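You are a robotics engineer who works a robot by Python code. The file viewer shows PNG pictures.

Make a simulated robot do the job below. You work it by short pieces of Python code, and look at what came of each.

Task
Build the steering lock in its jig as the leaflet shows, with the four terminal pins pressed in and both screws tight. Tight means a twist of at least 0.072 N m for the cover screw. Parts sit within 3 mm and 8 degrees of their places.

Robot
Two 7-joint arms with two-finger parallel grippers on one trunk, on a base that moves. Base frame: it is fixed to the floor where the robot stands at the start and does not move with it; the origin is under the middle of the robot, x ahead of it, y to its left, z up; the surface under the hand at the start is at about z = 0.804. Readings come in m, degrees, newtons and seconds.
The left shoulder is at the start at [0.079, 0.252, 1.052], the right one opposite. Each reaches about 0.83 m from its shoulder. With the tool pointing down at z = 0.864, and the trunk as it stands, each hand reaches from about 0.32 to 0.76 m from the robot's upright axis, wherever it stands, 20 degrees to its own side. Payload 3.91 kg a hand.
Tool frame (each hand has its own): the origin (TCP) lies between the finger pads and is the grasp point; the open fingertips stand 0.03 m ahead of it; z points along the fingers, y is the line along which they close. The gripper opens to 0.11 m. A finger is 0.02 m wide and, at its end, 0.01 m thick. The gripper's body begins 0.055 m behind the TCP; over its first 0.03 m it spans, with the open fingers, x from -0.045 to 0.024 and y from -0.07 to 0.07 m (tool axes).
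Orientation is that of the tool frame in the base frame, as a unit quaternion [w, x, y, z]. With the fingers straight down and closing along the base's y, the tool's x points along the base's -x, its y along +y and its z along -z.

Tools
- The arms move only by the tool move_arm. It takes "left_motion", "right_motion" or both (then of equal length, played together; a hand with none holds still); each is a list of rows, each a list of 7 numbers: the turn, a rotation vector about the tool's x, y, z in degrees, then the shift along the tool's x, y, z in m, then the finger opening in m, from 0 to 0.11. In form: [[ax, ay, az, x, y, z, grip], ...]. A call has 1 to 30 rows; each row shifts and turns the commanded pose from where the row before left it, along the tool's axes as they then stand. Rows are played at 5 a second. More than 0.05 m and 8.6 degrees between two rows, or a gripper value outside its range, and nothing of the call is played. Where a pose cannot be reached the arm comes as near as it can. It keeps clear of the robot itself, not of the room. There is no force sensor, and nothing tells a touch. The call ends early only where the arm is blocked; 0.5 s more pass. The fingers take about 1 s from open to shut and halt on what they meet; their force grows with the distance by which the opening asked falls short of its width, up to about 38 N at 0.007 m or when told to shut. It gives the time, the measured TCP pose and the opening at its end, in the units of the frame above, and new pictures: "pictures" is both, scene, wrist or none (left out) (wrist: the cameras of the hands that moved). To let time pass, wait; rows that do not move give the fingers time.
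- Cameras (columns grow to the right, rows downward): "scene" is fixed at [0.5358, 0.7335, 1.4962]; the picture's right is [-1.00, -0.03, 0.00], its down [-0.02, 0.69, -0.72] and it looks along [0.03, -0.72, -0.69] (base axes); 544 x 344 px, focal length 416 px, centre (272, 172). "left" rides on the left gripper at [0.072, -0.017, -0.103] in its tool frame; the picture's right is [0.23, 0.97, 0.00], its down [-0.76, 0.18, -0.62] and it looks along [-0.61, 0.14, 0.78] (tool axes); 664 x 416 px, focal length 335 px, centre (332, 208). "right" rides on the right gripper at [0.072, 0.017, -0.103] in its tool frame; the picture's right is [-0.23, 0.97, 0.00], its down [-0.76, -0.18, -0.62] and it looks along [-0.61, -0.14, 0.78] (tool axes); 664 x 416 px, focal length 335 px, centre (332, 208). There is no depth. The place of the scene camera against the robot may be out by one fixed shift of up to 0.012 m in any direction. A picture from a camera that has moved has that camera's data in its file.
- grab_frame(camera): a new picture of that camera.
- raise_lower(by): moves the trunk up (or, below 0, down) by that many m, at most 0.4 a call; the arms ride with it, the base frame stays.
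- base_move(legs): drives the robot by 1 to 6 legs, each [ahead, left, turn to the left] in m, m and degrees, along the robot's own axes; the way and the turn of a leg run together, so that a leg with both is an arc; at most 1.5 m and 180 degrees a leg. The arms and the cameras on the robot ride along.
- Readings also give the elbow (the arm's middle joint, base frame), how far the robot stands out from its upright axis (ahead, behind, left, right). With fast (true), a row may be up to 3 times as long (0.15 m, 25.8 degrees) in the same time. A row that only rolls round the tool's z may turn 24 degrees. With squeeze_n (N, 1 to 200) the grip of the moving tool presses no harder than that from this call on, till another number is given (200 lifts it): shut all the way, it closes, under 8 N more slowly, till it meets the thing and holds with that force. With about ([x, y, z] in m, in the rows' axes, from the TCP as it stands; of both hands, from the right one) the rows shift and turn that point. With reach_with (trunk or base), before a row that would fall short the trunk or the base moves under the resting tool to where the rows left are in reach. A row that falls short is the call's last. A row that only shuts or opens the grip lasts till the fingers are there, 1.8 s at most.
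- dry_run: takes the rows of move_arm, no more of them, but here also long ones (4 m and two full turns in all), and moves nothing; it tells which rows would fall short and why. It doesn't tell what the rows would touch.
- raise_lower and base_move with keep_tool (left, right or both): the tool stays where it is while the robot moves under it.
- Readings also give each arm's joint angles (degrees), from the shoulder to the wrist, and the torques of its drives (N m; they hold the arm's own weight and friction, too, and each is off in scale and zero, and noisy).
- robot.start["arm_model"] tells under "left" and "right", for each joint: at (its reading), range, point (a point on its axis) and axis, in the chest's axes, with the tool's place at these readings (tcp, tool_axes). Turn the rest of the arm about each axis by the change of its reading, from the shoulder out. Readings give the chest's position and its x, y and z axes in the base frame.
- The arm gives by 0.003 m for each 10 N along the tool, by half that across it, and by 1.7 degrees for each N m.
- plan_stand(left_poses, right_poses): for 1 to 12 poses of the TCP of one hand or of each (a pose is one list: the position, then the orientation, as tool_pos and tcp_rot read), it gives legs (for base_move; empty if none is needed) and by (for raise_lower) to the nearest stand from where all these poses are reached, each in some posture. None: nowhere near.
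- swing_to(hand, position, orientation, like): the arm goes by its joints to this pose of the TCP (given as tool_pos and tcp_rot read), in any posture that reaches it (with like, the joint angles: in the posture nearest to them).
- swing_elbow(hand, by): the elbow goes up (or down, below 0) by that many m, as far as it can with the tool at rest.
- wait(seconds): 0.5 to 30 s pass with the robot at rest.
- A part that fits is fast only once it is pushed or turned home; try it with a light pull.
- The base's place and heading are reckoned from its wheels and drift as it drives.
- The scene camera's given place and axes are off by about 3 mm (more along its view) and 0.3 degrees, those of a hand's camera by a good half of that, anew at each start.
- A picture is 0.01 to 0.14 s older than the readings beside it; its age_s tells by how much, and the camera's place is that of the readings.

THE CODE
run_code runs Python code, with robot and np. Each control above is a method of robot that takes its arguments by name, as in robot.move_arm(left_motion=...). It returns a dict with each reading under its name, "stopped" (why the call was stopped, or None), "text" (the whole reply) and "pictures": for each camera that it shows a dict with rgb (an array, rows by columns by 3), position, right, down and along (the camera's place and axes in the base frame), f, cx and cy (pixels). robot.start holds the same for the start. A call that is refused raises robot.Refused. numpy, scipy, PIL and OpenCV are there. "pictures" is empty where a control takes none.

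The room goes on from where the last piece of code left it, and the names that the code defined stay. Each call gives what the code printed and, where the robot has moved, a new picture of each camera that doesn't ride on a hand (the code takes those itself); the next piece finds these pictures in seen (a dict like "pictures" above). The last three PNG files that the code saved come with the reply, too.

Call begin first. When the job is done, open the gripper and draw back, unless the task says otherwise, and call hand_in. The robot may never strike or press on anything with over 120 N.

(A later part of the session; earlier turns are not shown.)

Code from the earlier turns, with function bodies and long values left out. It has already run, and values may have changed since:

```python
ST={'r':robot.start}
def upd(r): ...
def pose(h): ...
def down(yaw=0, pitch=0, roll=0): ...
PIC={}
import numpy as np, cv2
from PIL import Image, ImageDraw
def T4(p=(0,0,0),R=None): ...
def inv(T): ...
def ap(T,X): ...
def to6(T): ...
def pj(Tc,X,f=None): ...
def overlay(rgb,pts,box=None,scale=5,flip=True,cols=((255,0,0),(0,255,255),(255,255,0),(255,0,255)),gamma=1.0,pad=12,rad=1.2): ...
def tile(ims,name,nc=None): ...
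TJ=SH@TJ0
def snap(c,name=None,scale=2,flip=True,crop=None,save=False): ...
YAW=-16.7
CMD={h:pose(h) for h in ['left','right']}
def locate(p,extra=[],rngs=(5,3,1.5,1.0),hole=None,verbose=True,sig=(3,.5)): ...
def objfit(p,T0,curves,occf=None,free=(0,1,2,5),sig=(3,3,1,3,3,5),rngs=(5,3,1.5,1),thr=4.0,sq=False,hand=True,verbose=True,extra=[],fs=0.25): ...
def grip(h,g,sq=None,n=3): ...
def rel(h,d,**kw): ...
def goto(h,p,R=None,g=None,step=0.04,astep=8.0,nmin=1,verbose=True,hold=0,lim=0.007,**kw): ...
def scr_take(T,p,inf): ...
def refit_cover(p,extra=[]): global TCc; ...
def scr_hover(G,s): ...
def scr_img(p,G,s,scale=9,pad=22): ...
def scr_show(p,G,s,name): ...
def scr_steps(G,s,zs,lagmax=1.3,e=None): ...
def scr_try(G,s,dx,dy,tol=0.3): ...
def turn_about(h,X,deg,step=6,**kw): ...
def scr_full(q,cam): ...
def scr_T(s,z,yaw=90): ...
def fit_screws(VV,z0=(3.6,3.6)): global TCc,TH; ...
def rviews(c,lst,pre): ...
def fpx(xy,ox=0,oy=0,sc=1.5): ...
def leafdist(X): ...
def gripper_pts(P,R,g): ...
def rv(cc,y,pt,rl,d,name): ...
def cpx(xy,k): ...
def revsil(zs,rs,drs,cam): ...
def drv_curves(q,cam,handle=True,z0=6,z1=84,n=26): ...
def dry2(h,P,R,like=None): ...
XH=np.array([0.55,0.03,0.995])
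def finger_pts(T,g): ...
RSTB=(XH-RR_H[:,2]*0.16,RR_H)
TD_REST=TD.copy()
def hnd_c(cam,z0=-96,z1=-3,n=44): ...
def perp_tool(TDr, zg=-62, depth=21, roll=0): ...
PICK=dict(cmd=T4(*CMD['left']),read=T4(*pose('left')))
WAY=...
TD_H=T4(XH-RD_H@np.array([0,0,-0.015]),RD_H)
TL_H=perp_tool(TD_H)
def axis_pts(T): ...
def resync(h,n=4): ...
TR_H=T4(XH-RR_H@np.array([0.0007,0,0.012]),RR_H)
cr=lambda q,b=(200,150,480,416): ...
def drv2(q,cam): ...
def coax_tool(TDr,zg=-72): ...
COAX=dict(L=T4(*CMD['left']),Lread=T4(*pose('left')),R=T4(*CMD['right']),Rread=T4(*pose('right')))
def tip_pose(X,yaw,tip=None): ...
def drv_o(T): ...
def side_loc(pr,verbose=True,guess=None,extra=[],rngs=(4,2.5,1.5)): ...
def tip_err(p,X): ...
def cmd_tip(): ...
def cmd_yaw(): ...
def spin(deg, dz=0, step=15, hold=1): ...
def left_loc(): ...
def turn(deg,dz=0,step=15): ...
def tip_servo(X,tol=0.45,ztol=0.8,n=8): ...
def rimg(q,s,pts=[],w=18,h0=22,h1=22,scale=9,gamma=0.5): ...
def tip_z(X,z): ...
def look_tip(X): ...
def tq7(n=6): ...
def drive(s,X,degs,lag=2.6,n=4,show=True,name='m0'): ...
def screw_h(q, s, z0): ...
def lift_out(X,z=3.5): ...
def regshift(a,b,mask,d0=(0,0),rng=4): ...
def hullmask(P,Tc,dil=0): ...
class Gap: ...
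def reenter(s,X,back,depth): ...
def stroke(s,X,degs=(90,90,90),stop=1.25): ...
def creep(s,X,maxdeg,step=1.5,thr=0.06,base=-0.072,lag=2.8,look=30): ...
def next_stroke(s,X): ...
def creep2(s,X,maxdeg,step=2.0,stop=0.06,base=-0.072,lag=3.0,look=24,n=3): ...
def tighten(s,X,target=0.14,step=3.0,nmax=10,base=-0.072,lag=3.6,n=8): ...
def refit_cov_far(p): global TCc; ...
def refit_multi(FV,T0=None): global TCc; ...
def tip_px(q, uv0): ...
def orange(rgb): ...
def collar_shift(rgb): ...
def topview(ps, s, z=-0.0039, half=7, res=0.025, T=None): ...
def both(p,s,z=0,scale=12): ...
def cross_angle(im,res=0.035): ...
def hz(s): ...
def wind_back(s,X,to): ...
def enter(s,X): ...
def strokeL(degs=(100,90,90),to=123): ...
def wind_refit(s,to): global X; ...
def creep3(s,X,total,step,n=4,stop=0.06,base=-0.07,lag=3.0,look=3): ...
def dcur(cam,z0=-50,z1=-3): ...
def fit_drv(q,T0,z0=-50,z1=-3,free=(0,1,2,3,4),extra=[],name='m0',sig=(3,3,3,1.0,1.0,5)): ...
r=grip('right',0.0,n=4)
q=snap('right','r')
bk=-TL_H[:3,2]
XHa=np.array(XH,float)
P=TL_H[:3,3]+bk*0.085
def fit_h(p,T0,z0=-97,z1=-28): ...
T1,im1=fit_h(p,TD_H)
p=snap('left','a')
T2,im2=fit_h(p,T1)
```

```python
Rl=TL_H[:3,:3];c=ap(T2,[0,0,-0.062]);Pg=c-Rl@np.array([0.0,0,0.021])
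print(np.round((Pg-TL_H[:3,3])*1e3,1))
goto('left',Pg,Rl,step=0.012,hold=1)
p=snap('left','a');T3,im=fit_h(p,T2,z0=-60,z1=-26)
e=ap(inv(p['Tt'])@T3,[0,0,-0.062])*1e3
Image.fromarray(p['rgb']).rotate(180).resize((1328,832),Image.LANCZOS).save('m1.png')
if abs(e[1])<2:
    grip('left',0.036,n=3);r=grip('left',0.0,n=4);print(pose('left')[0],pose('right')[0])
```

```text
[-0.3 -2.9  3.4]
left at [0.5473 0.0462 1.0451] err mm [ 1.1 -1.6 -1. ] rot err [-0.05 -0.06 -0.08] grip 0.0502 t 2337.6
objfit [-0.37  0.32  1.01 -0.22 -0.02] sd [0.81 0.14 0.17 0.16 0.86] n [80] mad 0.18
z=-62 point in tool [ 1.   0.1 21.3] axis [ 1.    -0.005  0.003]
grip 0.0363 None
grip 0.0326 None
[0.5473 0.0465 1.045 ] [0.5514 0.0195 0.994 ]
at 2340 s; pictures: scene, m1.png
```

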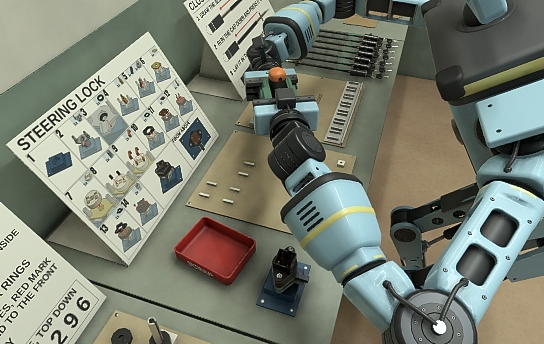

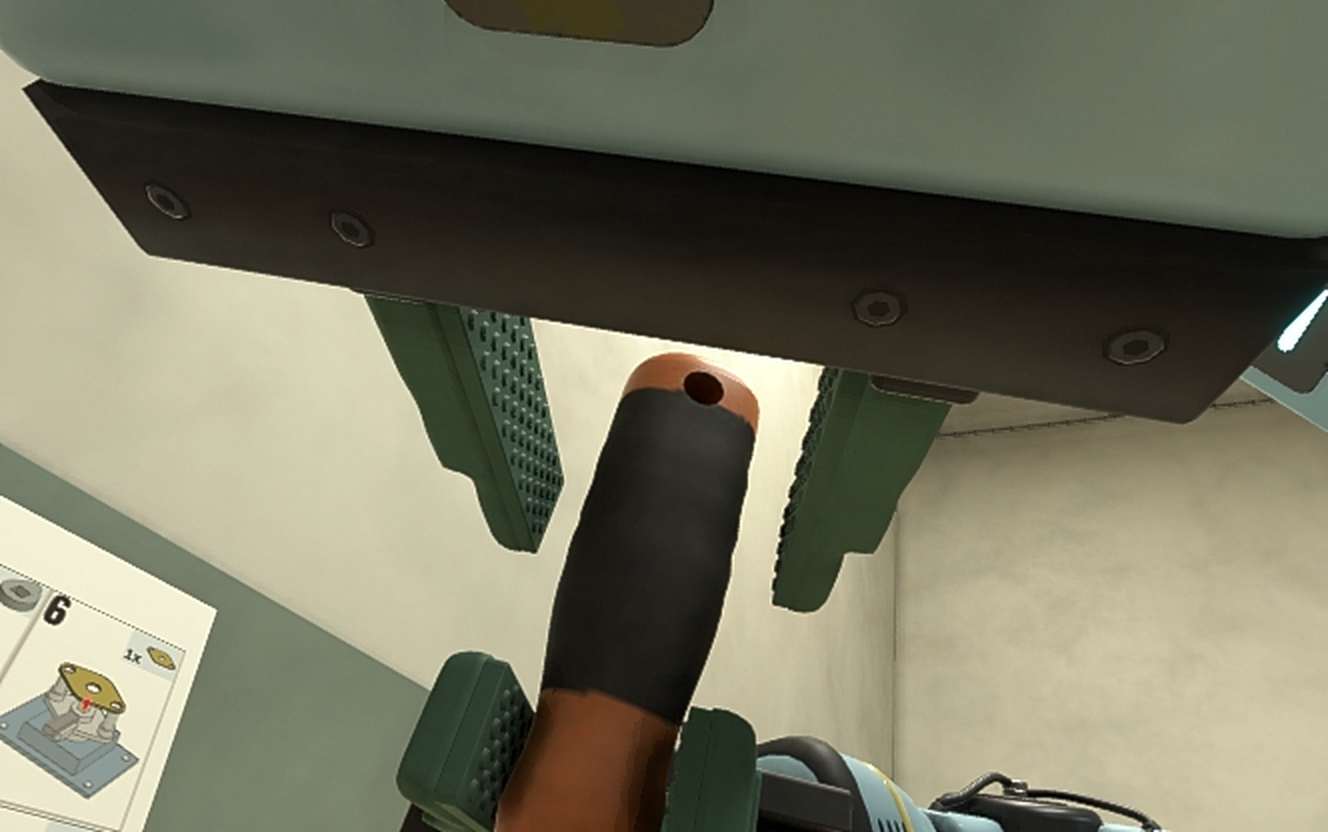

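```python
grip('right',0.05,n=5)
goto('right',TR_H[:3,3]-TR_H[:3,2]*0.12,TR_H[:3,:3],step=0.02,lim=0.01)
goto('right',RSTB[0]+[0,-0.03,0.02],RSTB[1],step=0.03,lim=0.01)
p=snap('left','held');T4h,im=fit_h(p,T3,z0=-55,z1=-4);print(ST['r']['left_grip_width'])
GH2=inv(p['Tt'])@T4h
print(list(PIC.keys())[-70:])
Image.fromarray(p['rgb']).rotate(180).resize((1328,832),Image.LANCZOS).save('m1.png')
```

```text
grip 0.0497 None
right at [ 0.5722 -0.0985  0.9953] err mm [-0.7  1.5  1. ] rot err [ 0.24 -0.09 -0.02] grip 0.0497 t 2343.3
right at [ 0.5771 -0.1578  1.015 ] err mm [-0.7 -0.2  0. ] rot err [ 0.26 -0.32 -0.02] grip 0.0497 t 2344.5
objfit [-1.37 -0.04  0.24  0.24 -0.37] sd [0.37 0.07 0.15 0.12 0.66] n [73] mad 0.24
z=-62 point in tool [ 1.2  0.3 22.3] axis [ 1.    -0.009  0.01 ]
0.0326
['sq', 'g0', 'g1', 'g2', 'g3', 'cv0', 'cv1', 'cv2', 'cv3', 'cv4', 'cv5', 'v3', 'v4', 'u0', 'u1', 'u2', 'u3', 'u4', 'u5', 'pn0', 'pn1', 'pm0', 'pm2', 'w0', 'w1', 'w2', 'w3', 'w4', 'w5', 'v5', 'r', 'o-1', 'd0', 'd1', 'd2', 'd3', 'd4', 'd5', 'd6', 'd7', 'hl', 'hr', 'hl0', 'hr0', 'hl1', 'hr1', 'hl2', 'hr2', 'e0', 'hr3', 'e1', 't0', 't2', 'x0', 'x1', 'x2', 'hl3', 'f0', 'f1', 'f2', 'f3', 'f-22', 'f-112', 'f68', 'f133', 'g-112', 'g-22', 'g68', 'g123', 'held']
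at 2345 s; pictures: scene, m1.png
```

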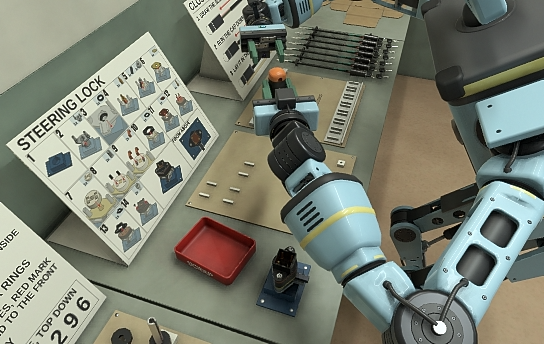

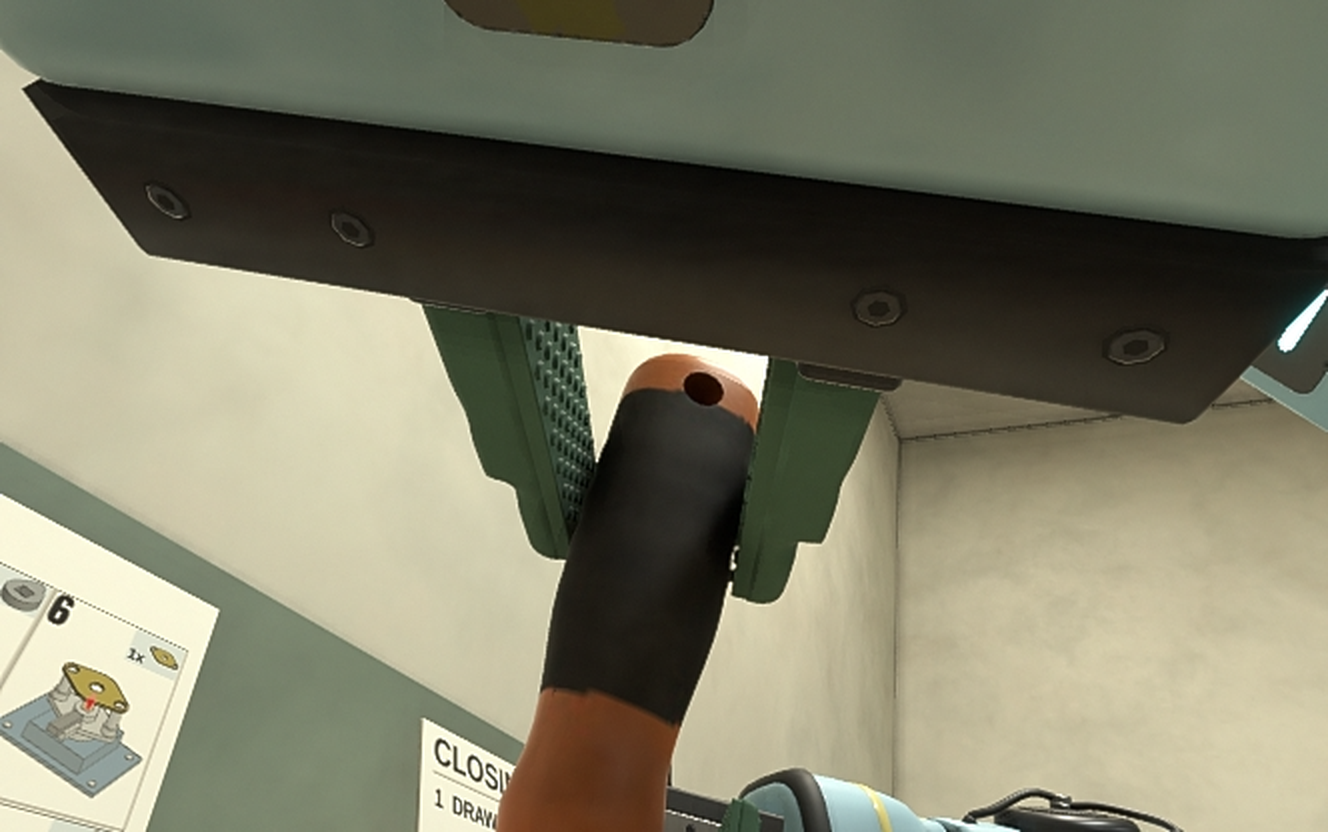

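```python
ks=['d0','d3','d4','d5','d6','d7','hl','hl0','held']
ims=[]
for k in ks:
    p=PIC[k];print(k,p['hand'],np.round(p['tp'],3),p['grip']);ims.append(Image.fromarray(p['rgb']).rotate(180))
tile(ims,'m0',3)
Image.fromarray(robot.start['pictures']['scene']['rgb']).resize((1088,688),Image.LANCZOS).save('m1.png')
```

```text
d0 left [0.741 0.278 0.938] 0.1099
d3 left [0.772 0.273 0.898] 0.0801
d4 left [0.743 0.168 0.866] 0.0801
d5 left [0.745 0.17  0.883] 0.0801
d6 left [0.754 0.25  0.894] 0.0801
d7 left [0.766 0.296 0.886] 0.0801
hl left [0.549 0.05  1.047] 0.0327
hl0 left [0.552 0.029 1.052] 0.048
held left [0.547 0.048 1.046] 0.0326
at 2345 s; pictures: m0.png, m1.png
```

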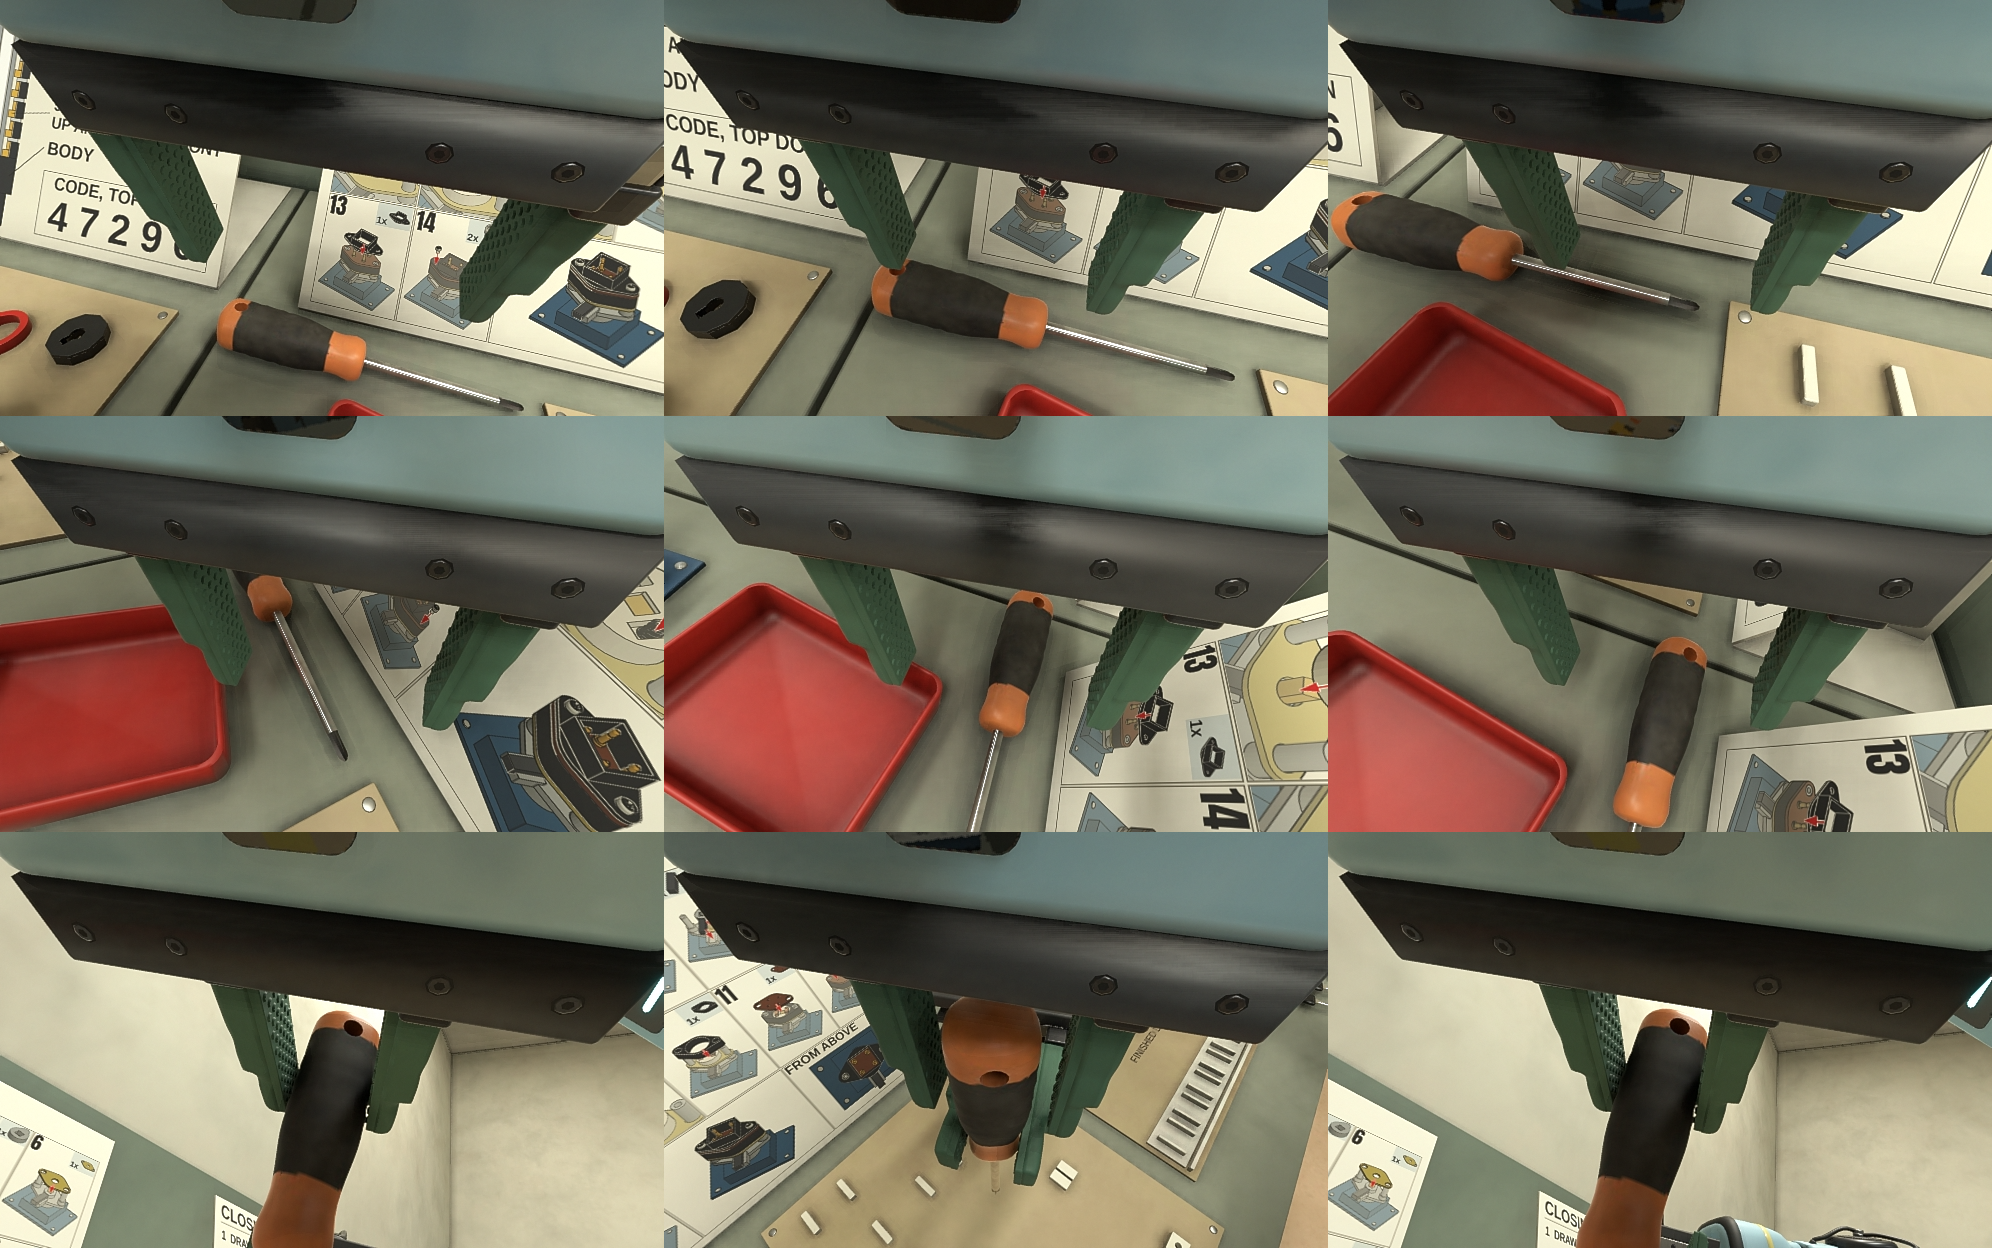

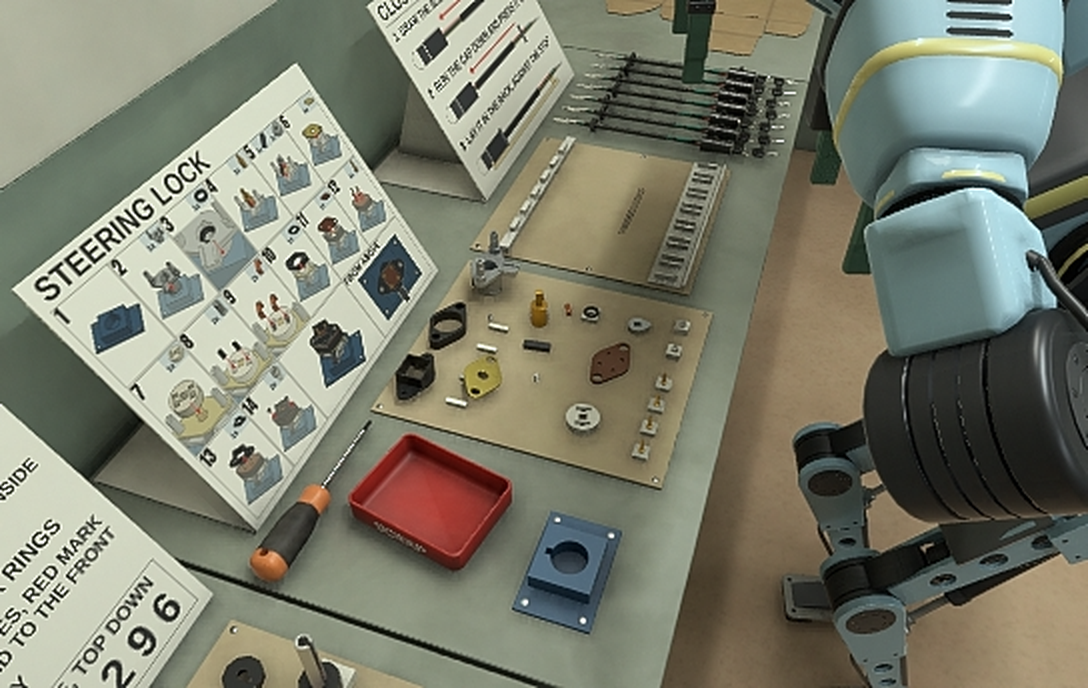

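```python
for P,R in WAY[::-1]:
    t=dry2('left',np.array(P),R);print(t)
    assert t=='OK'
    goto('left',P,R,step=0.025,astep=5,lim=0.01)
    print(ST['r']['left_elbow'],ST['r']['left_joint angles'])
p=snap('left','a');T5,im=fit_h(p,p['Tt']@GH2,z0=-55,z1=-4)
Image.fromarray(p['rgb']).rotate(180).resize((1328,832),Image.LANCZOS).save('m1.png')
```

```text
OK
left at [0.551  0.06   1.0632] err mm [ 1.   0.  -1.8] rot err [ 0.16 -0.23  0.1 ] grip 0.0326 t 2345.9
[0.3519, 0.4981, 1.0743] [126.3, 66.3, -80.0, 129.1, 86.9, -30.2, 13.2]
OK
left at [0.5597 0.12   1.0697] err mm [-0.3  0.  -0.3] rot err [-0.24 -0.29  0.01] grip 0.0326 t 2348.2
[0.371, 0.4767, 1.1263] [143.1, 59.1, -82.2, 125.4, 86.5, -74.1, 43.5]
OK
left at [0.5901 0.1606 1.0583] err mm [ 0.1  0.6 -1.7] rot err [ 0.08 -0.25 -0.09] grip 0.0326 t 2350.7
[0.4098, 0.4145, 1.1599] [147.1, 45.5, -90.1, 101.2, 100.5, -100.8, 74.0]
OK
left at [0.6505 0.2179 1.0187] err mm [ 0.5 -2.1 -1.3] rot err [-0.1  -0.06  0.16] grip 0.0326 t 2353.3
[0.4227, 0.4133, 1.1446] [142.0, 45.7, -94.0, 82.5, 102.3, -101.4, 105.8]
OK
left at [0.7387 0.2846 0.9272] err mm [-1.3 -0.4 -2.8] rot err [ 0.25 -0.4  -0.01] grip 0.0326 t 2355.1
[0.4332, 0.4055, 1.1027] [133.2, 44.2, -99.1, 65.9, 93.2, -86.3, 101.8]
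objfit [-1.59  0.48  0.79 -0.5  -1.07] sd [0.35 0.07 0.15 0.13 0.62] n [73] mad 0.25
z=-62 point in tool [ 2.   0.2 22.8] axis [ 1.    -0.     0.028]
at 2355 s; pictures: scene, m1.png
```

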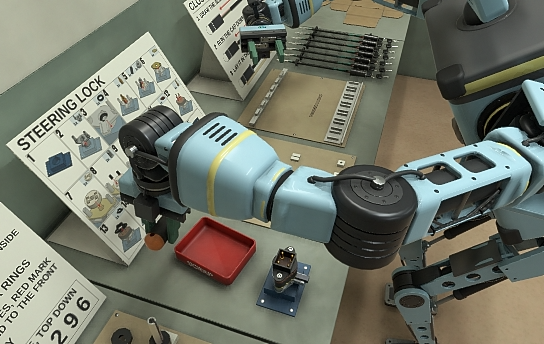

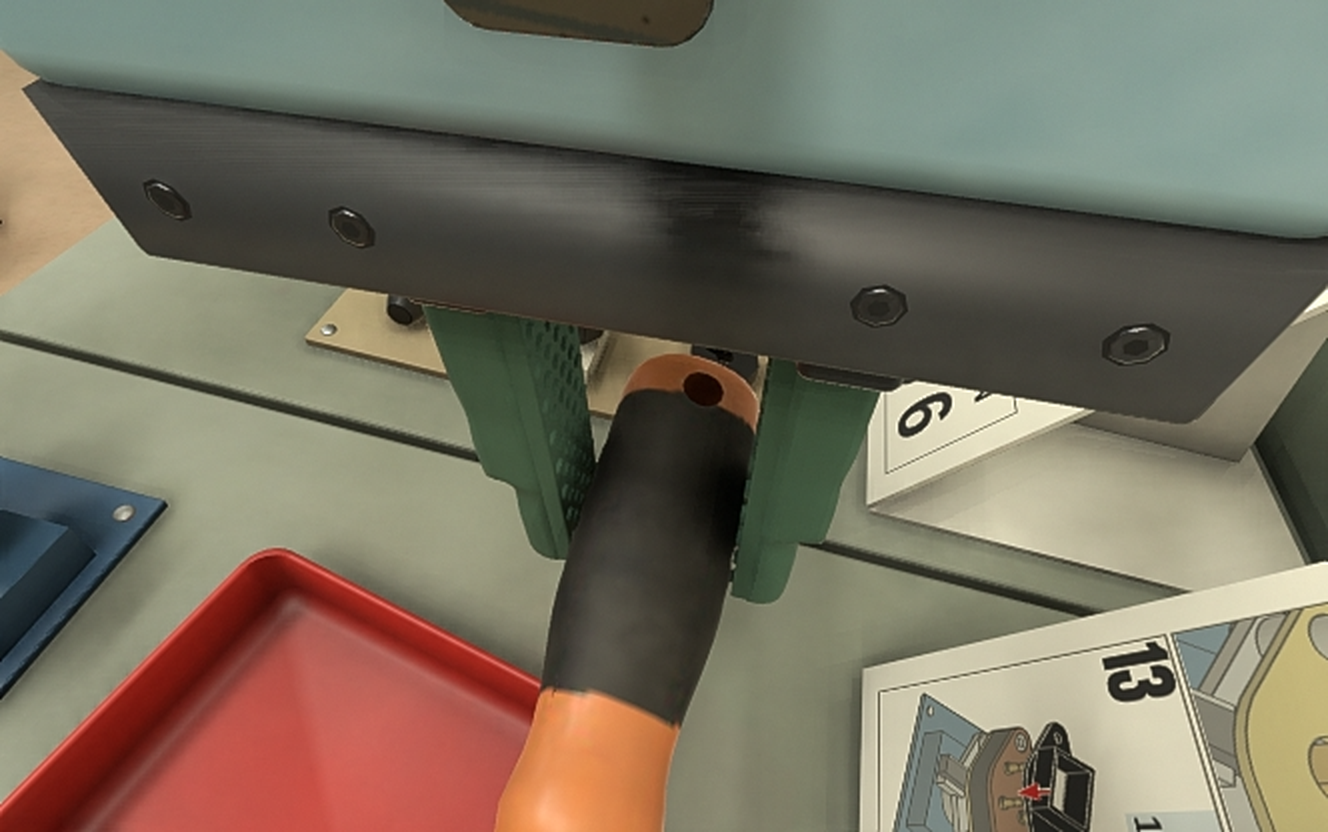

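```python
Pk=PICK['cmd'][:3,3].copy();Rk=PICK['cmd'][:3,:3]
goto('left',Pk+[-0.012,0,0.05],Rk,step=0.015,lim=0.01)
goto('left',Pk+[-0.005,0,0.03],Rk,step=0.01,hold=1,lim=0.01);resync('left')
goto('left',Pk+[0,0,0.012],Rk,step=0.006,hold=1)
p=snap('left','a');T5,im=fit_h(p,p['Tt']@inv(p['Tt'])@p['Tt']@GH2,z0=-55,z1=-4)
Tm=T4(*pose('left'))@inv(p['Tt'])@T5
print('handle z',ap(Tm,[0,0,-0.062]),'tip',ap(Tm,[0,0,0.1018]),' rest',ap(TD_REST,[0,0,-0.062]),ap(TD_REST,[0,0,0.1018]))
Image.fromarray(p['rgb']).rotate(180).resize((1328,832),Image.LANCZOS).save('m1.png')
s=robot.grab_frame(camera='scene')['pictures']['scene']['rgb'];Image.fromarray(s).crop((90,170,250,310)).resize((960,840),Image.LANCZOS).save('m0.png')
```

```text
left at [0.7715 0.3046 0.8822] err mm [-1.8  0.3 -2.6] rot err [ 0.25 -0.4  -0.01] grip 0.0326 t 2356.4
left at [0.7814 0.3039 0.8633] err mm [ 1.1 -0.4 -1.5] rot err [ 0.08 -0.37  0.14] grip 0.0326 t 2357.4
resync left [ 1.1  0.1 -2.2]
left at [0.784  0.3045 0.8473] err mm [-1.3  0.2  0.5] rot err [ 0.18 -0.3   0.08] grip 0.0326 t 2360.6
objfit [-0.16 -0.1   0.15  0.37  0.24] sd [0.35 0.07 0.17 0.12 0.69] n [69] mad 0.34
z=-62 point in tool [ 1.4  0.6 22.7] axis [ 1.    -0.016  0.006]
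handle z [0.7858 0.3038 0.8246] tip [0.7398 0.1469 0.8147]  rest [0.7899 0.3032 0.8154] [0.741  0.1471 0.8069]
at 2361 s; pictures: scene, m1.png, m0.png
```

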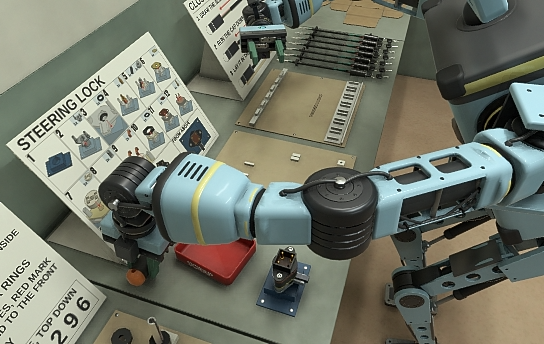

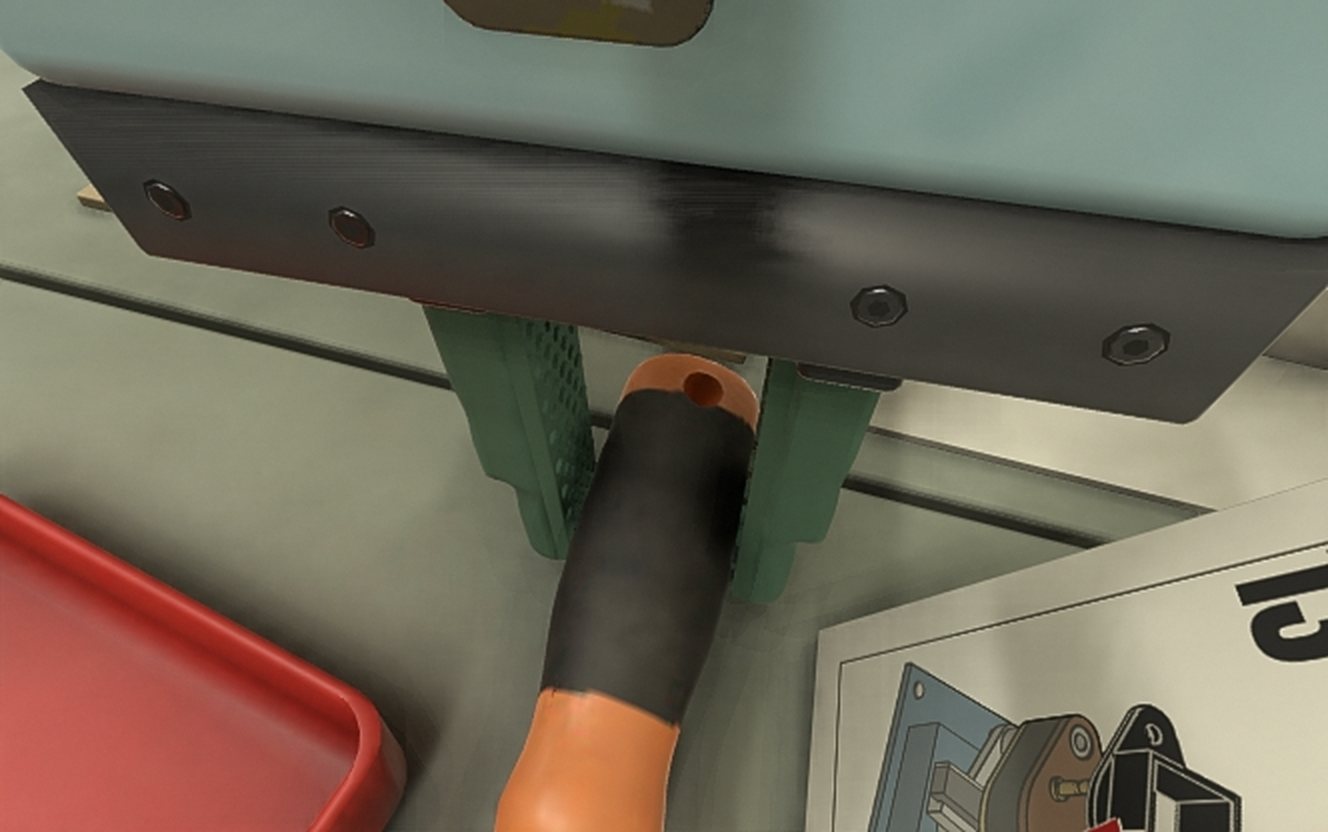

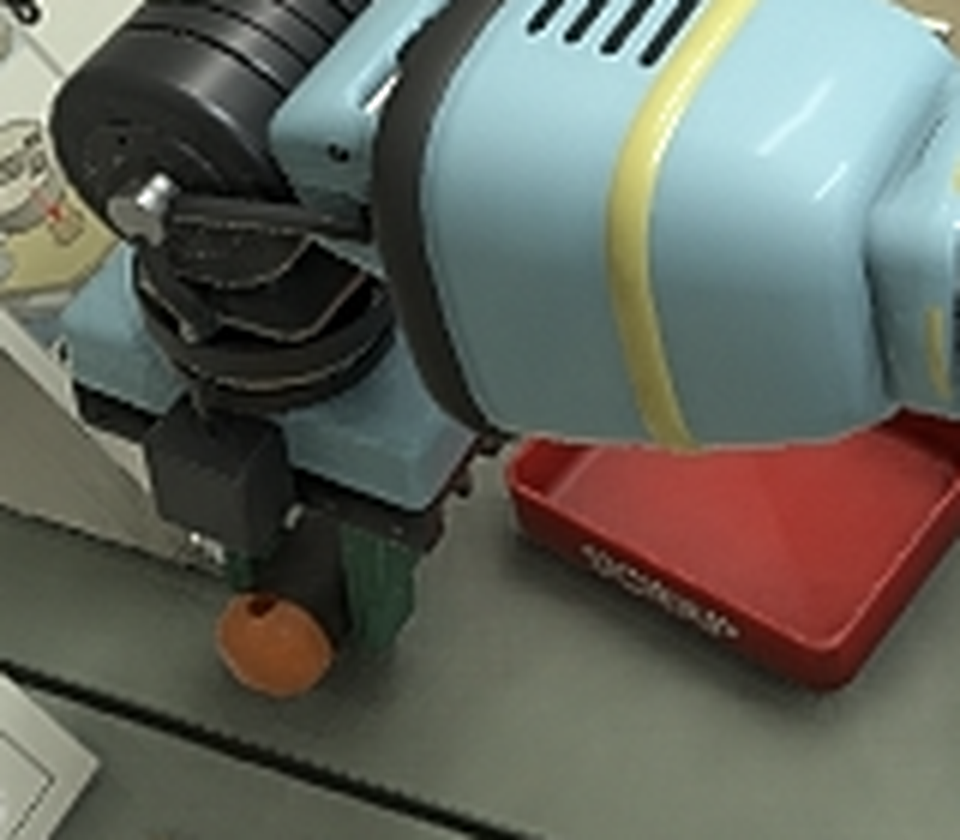

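```python
for d in (-4,-2,-2,-1.5,-1.5):
    r=rel('left',(0,0,d),hold=2,step=0.003,verbose=False)
    z=pose('left')[0][2];print('cmd %.4f read %.4f lag %.1f'%(CMD['left'][0][2],z,(z-CMD['left'][0][2])*1e3),r['left_joint torques'])
p=snap('left','a');T5,im=fit_h(p,p['Tt']@GH2,z0=-55,z1=-4)
Tm=T4(*pose('left'))@inv(p['Tt'])@T5
print('handle z',ap(Tm,[0,0,-0.062]),'tip',ap(Tm,[0,0,0.1018]))
```

```text
cmd 0.8428 read 0.8434 lag 0.6 [21.97, 0.68, 5.91, 0.84, 0.2, 0.03, -0.09]
cmd 0.8408 read 0.8420 lag 1.2 [22.33, 0.79, 6.17, 0.77, 0.18, -0.01, -0.08]
cmd 0.8388 read 0.8391 lag 0.3 [22.09, 0.79, 6.17, 0.63, 0.15, 0.03, -0.06]
cmd 0.8373 read 0.8375 lag 0.2 [22.07, 0.75, 6.1, 0.43, 0.12, 0.05, -0.06]
cmd 0.8358 read 0.8371 lag 1.3 [21.85, 0.42, 5.62, 0.51, 0.16, 0.08, -0.06]
objfit [-0.42 -0.09  0.04  0.57  0.71] sd [0.35 0.07 0.18 0.12 0.68] n [73] mad 0.40
z=-62 point in tool [ 1.3  0.8 23.5] axis [ 1.    -0.019 -0.003]
handle z [0.7854 0.3041 0.8136] tip [0.7396 0.147  0.8048]
at 2364 s; pictures: scene
```

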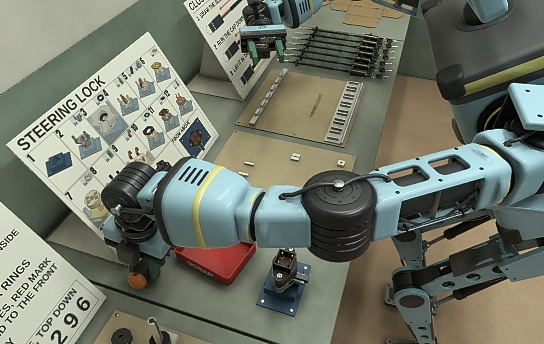

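```python
for k in range(2):
    r=rel('left',(0,0,-1.0),hold=2,step=0.003,verbose=False)
    z=pose('left')[0][2];print('cmd %.4f read %.4f lag %.1f'%(CMD['left'][0][2],z,(z-CMD['left'][0][2])*1e3),r['left_joint torques'])
    if r['left_joint torques'][0]<21.0:break
if r['left_joint torques'][0]<21.3:
    grip('left',0.031,n=2);grip('left',0.036,n=3);grip('left',0.044,n=4)
p=snap('left','a');Image.fromarray(p['rgb']).rotate(180).resize((1328,832),Image.LANCZOS).save('m1.png')
```

```text
cmd 0.8348 read 0.8338 lag -1.0 [21.89, 0.73, 5.77, 1.14, 0.17, 0.06, -0.05]
cmd 0.8338 read 0.8336 lag -0.2 [21.56, 0.77, 5.74, 0.79, 0.11, 0.15, -0.07]
at 2366 s; pictures: scene, m1.png
```

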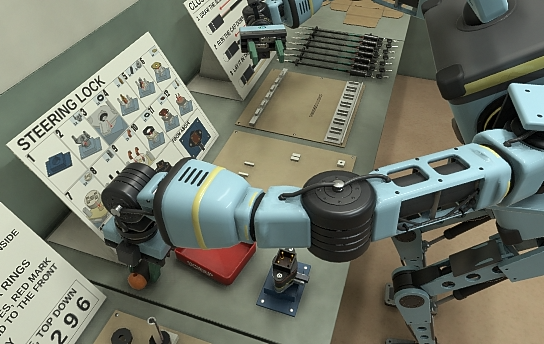

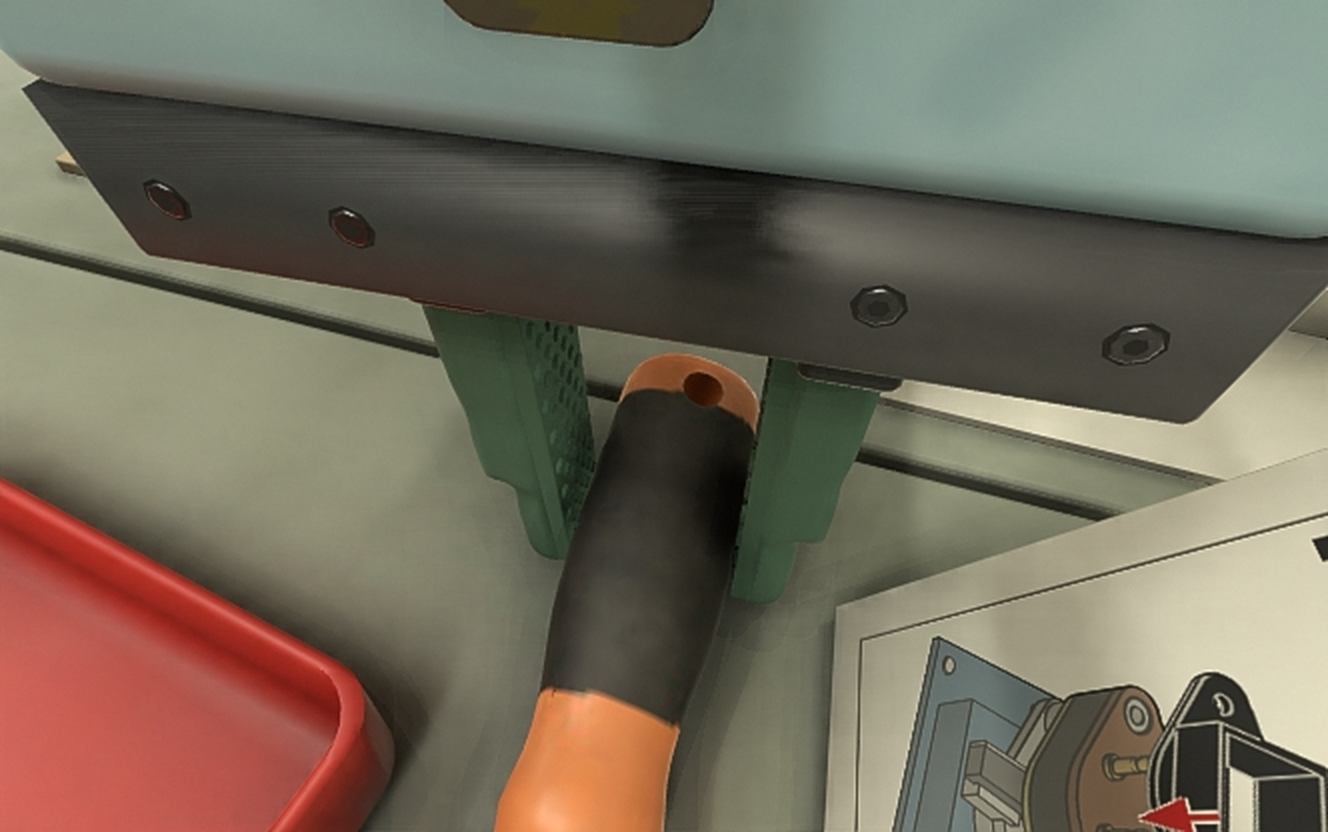

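```python
for k in range(4):
    r=rel('left',(0,0,-1.0),hold=2,step=0.003,verbose=False)
    z=pose('left')[0][2];print('cmd %.4f read %.4f lag %.1f'%(CMD['left'][0][2],z,(z-CMD['left'][0][2])*1e3),r['left_joint torques'])
    if r['left_joint torques'][0]<20.6:break
p=snap('left','a');T5,im=fit_h(p,p['Tt']@GH2,z0=-55,z1=-4)
Image.fromarray(p['rgb']).rotate(180).resize((1328,832),Image.LANCZOS).save('m1.png')
```

```text
cmd 0.8328 read 0.8355 lag 2.7 [20.74, 0.44, 5.86, 0.77, 0.15, 0.11, -0.1]
cmd 0.8318 read 0.8353 lag 3.5 [20.16, 0.97, 5.0, 0.94, 0.18, -0.02, -0.08]
objfit [-0.51 -0.07 -0.09  0.61  0.71] sd [0.35 0.06 0.17 0.12 0.68] n [72] mad 0.37
z=-62 point in tool [ 1.2  0.9 23.6] axis [ 1.    -0.02  -0.003]
at 2367 s; pictures: scene, m1.png
```

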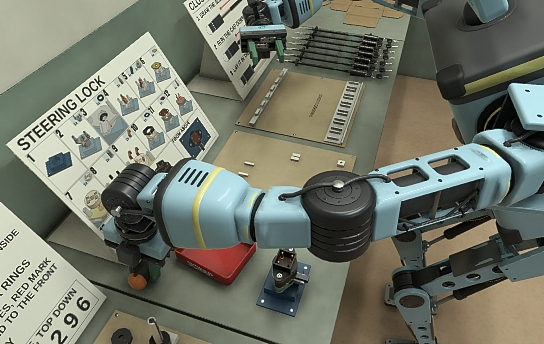

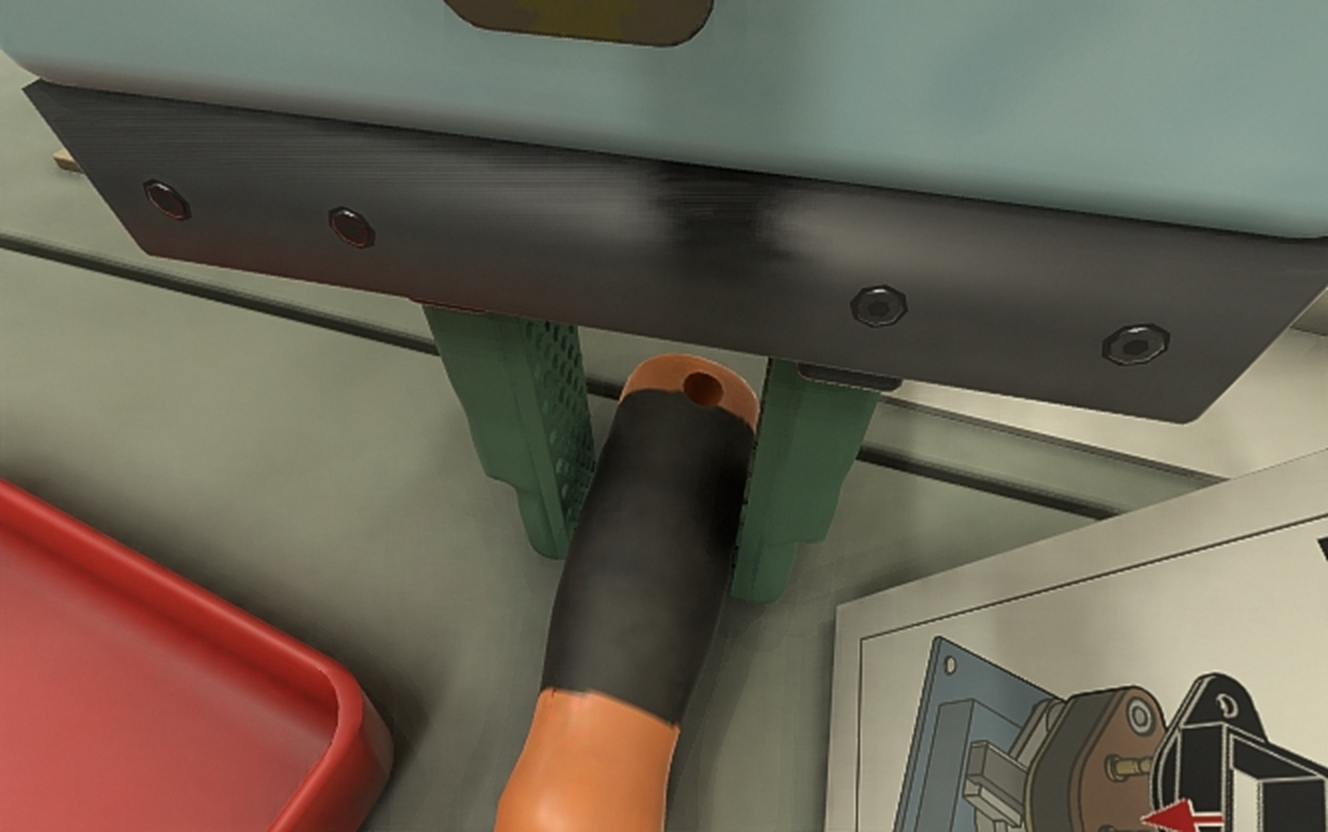

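```python
rel('left',(0,0,1.8),hold=1,step=0.003)
grip('left',0.031,n=2);grip('left',0.036,n=3);grip('left',0.044,n=4)
upd(robot.wait(seconds=1.5))
p=snap('left','a');T5,im=fit_h(p,p['Tt']@GH2,z0=-55,z1=-4)
Image.fromarray(p['rgb']).rotate(180).resize((1328,832),Image.LANCZOS).save('m1.png')
```

```text
left at [0.7837 0.3031 0.8354] err mm [-1.6 -1.2  1.8] rot err [ 0.09 -0.37  0.07] grip 0.0326 t 2367.6
grip 0.0333 None
grip 0.0364 None
grip 0.0445 None
objfit [-0.03 -0.51 -0.31  0.38  1.09] sd [0.36 0.07 0.19 0.11 0.61] n [72] mad 0.40
z=-62 point in tool [ 0.9  0.2 23.5] axis [ 1.    -0.016 -0.009]
at 2372 s; pictures: scene, m1.png
```

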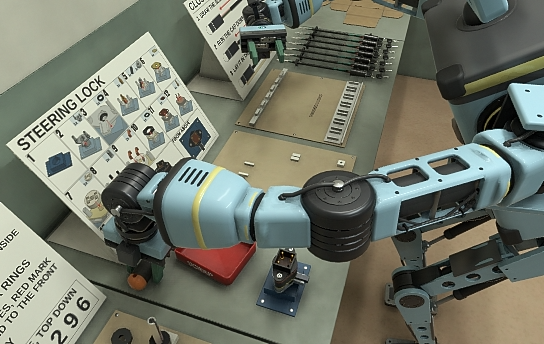

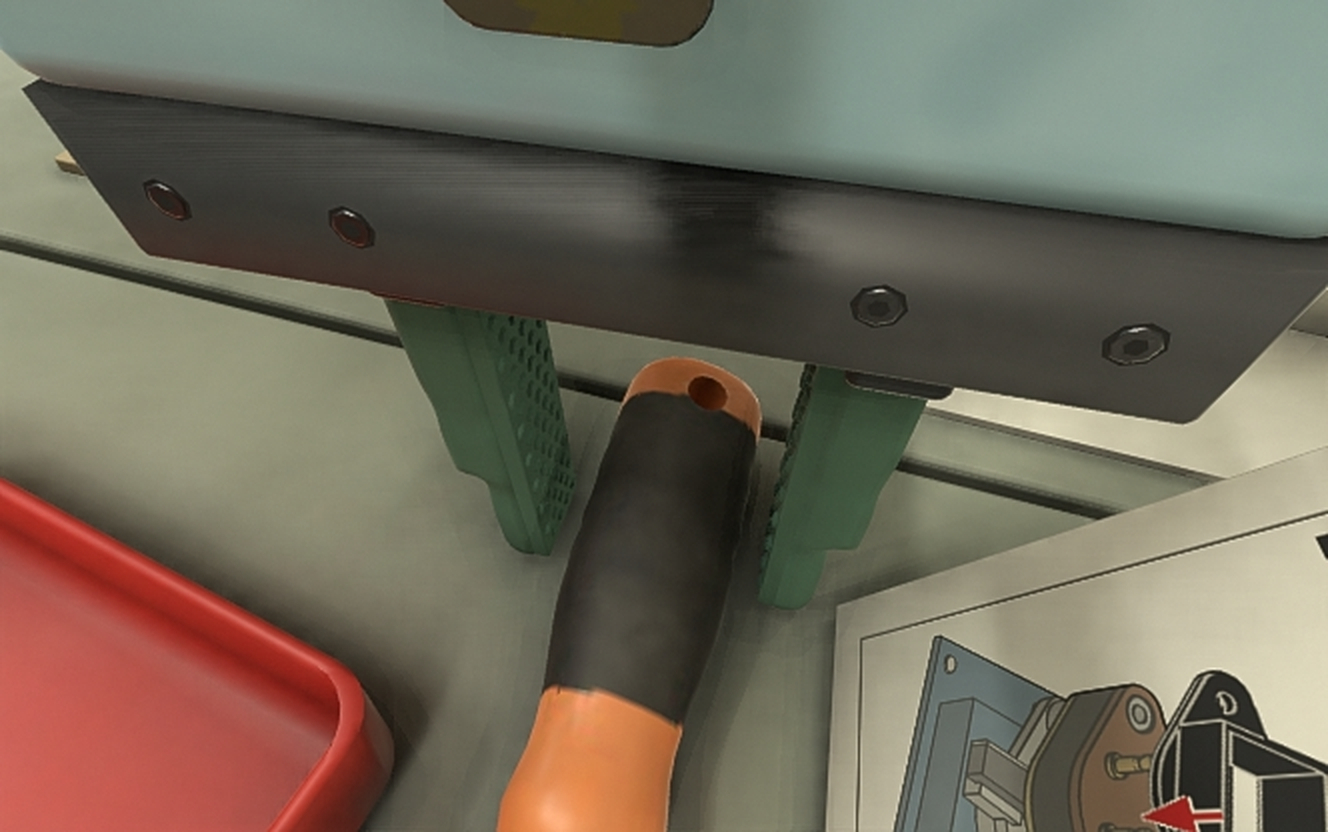

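```python
goto('left',CMD['left'][0]-Rk[:,2]*0.04,Rk,step=0.01,lim=0.01)
goto('left',WAY[0][0],WAY[0][1],step=0.02,lim=0.01)
p=snap('left','a');Image.fromarray(p['rgb']).rotate(180).resize((1328,832),Image.LANCZOS).save('m1.png')
goto('left',[0.64,0.29,1.0],down(YAW+45),step=0.03,lim=0.01,g=0.09)
FV=[];ims=[]
for yw,off in ((0,(0.012,0,0)),(90,(0,0.012,0)),(-90,(0,-0.012,0))):
    P=ap(TJ,np.array(off)+[0,0,0.135]);R=down(YAW+yw)
    if yw==-90: goto('left',P+[0,0,0.0],down(YAW),step=0.03,lim=0.01)
    goto('left',P,R,step=0.03,lim=0.01,hold=1)
    p=snap('left','z%d'%yw);locate(p,rngs=(6,3,1.5,1));FV.append('z%d'%yw)
    u,v=pj(p['Tc'],ap(TJ,[0,0,0.035]));ims.append(Image.fromarray(p['rgb']).crop((u-90,max(0,v-110),u+90,max(0,v-110)+200)).rotate(180).resize((630,700),Image.LANCZOS))
tile(ims,'m0',3)
```

```text
left at [0.7803 0.3034 0.8744] err mm [-0.4 -0.1  1.1] rot err [ 0.18 -0.3   0.08] grip 0.0445 t 2373.2
left at [0.7394 0.2843 0.9323] err mm [-0.6 -0.7  2.3] rot err [ 0.16 -0.46 -0.02] grip 0.0445 t 2374.5
left at [0.6383 0.2885 1.0001] err mm [-1.7 -1.5  0.1] rot err [0.11 0.03 0.19] grip 0.0904 t 2376.4
left at [0.5356 0.311  0.956 ] err mm [-2.5 -1.5 -0.2] rot err [ 0.18 -0.37  0.02] grip 0.0904 t 2378.0
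locate [-1.62 -1.21 -0.61  0.1  -0.3   0.06] n [84] mad 0.14 sd [0.06 0.07 0.17 0.16 0.18 0.06]
left at [0.5289 0.3282 0.9559] err mm [-1.1  0.8 -0.3] rot err [ 0.14 -0.18  0.35] grip 0.0904 t 2380.8
locate [-0.86 -0.87 -0.12  0.25 -0.23  0.36] n [84] mad 0.12 sd [0.06 0.08 0.26 0.21 0.16 0.07]
left at [0.5225 0.3027 0.9566] err mm [-0.6 -1.7  0.4] rot err [ 0.19 -0.26 -0.21] grip 0.0904 t 2383.7
left at [0.5222 0.3029 0.9569] err mm [-0.9 -1.5  0.7] rot err [-0.09 -0.07  0.03] grip 0.0904 t 2386.4
locate [-0.4  -1.39 -0.5  -0.04  0.33  0.02] n [77] mad 0.18 sd [0.08 0.1  0.3  0.21 0.19 0.08]
at 2386 s; pictures: scene, m1.png, m0.png
```

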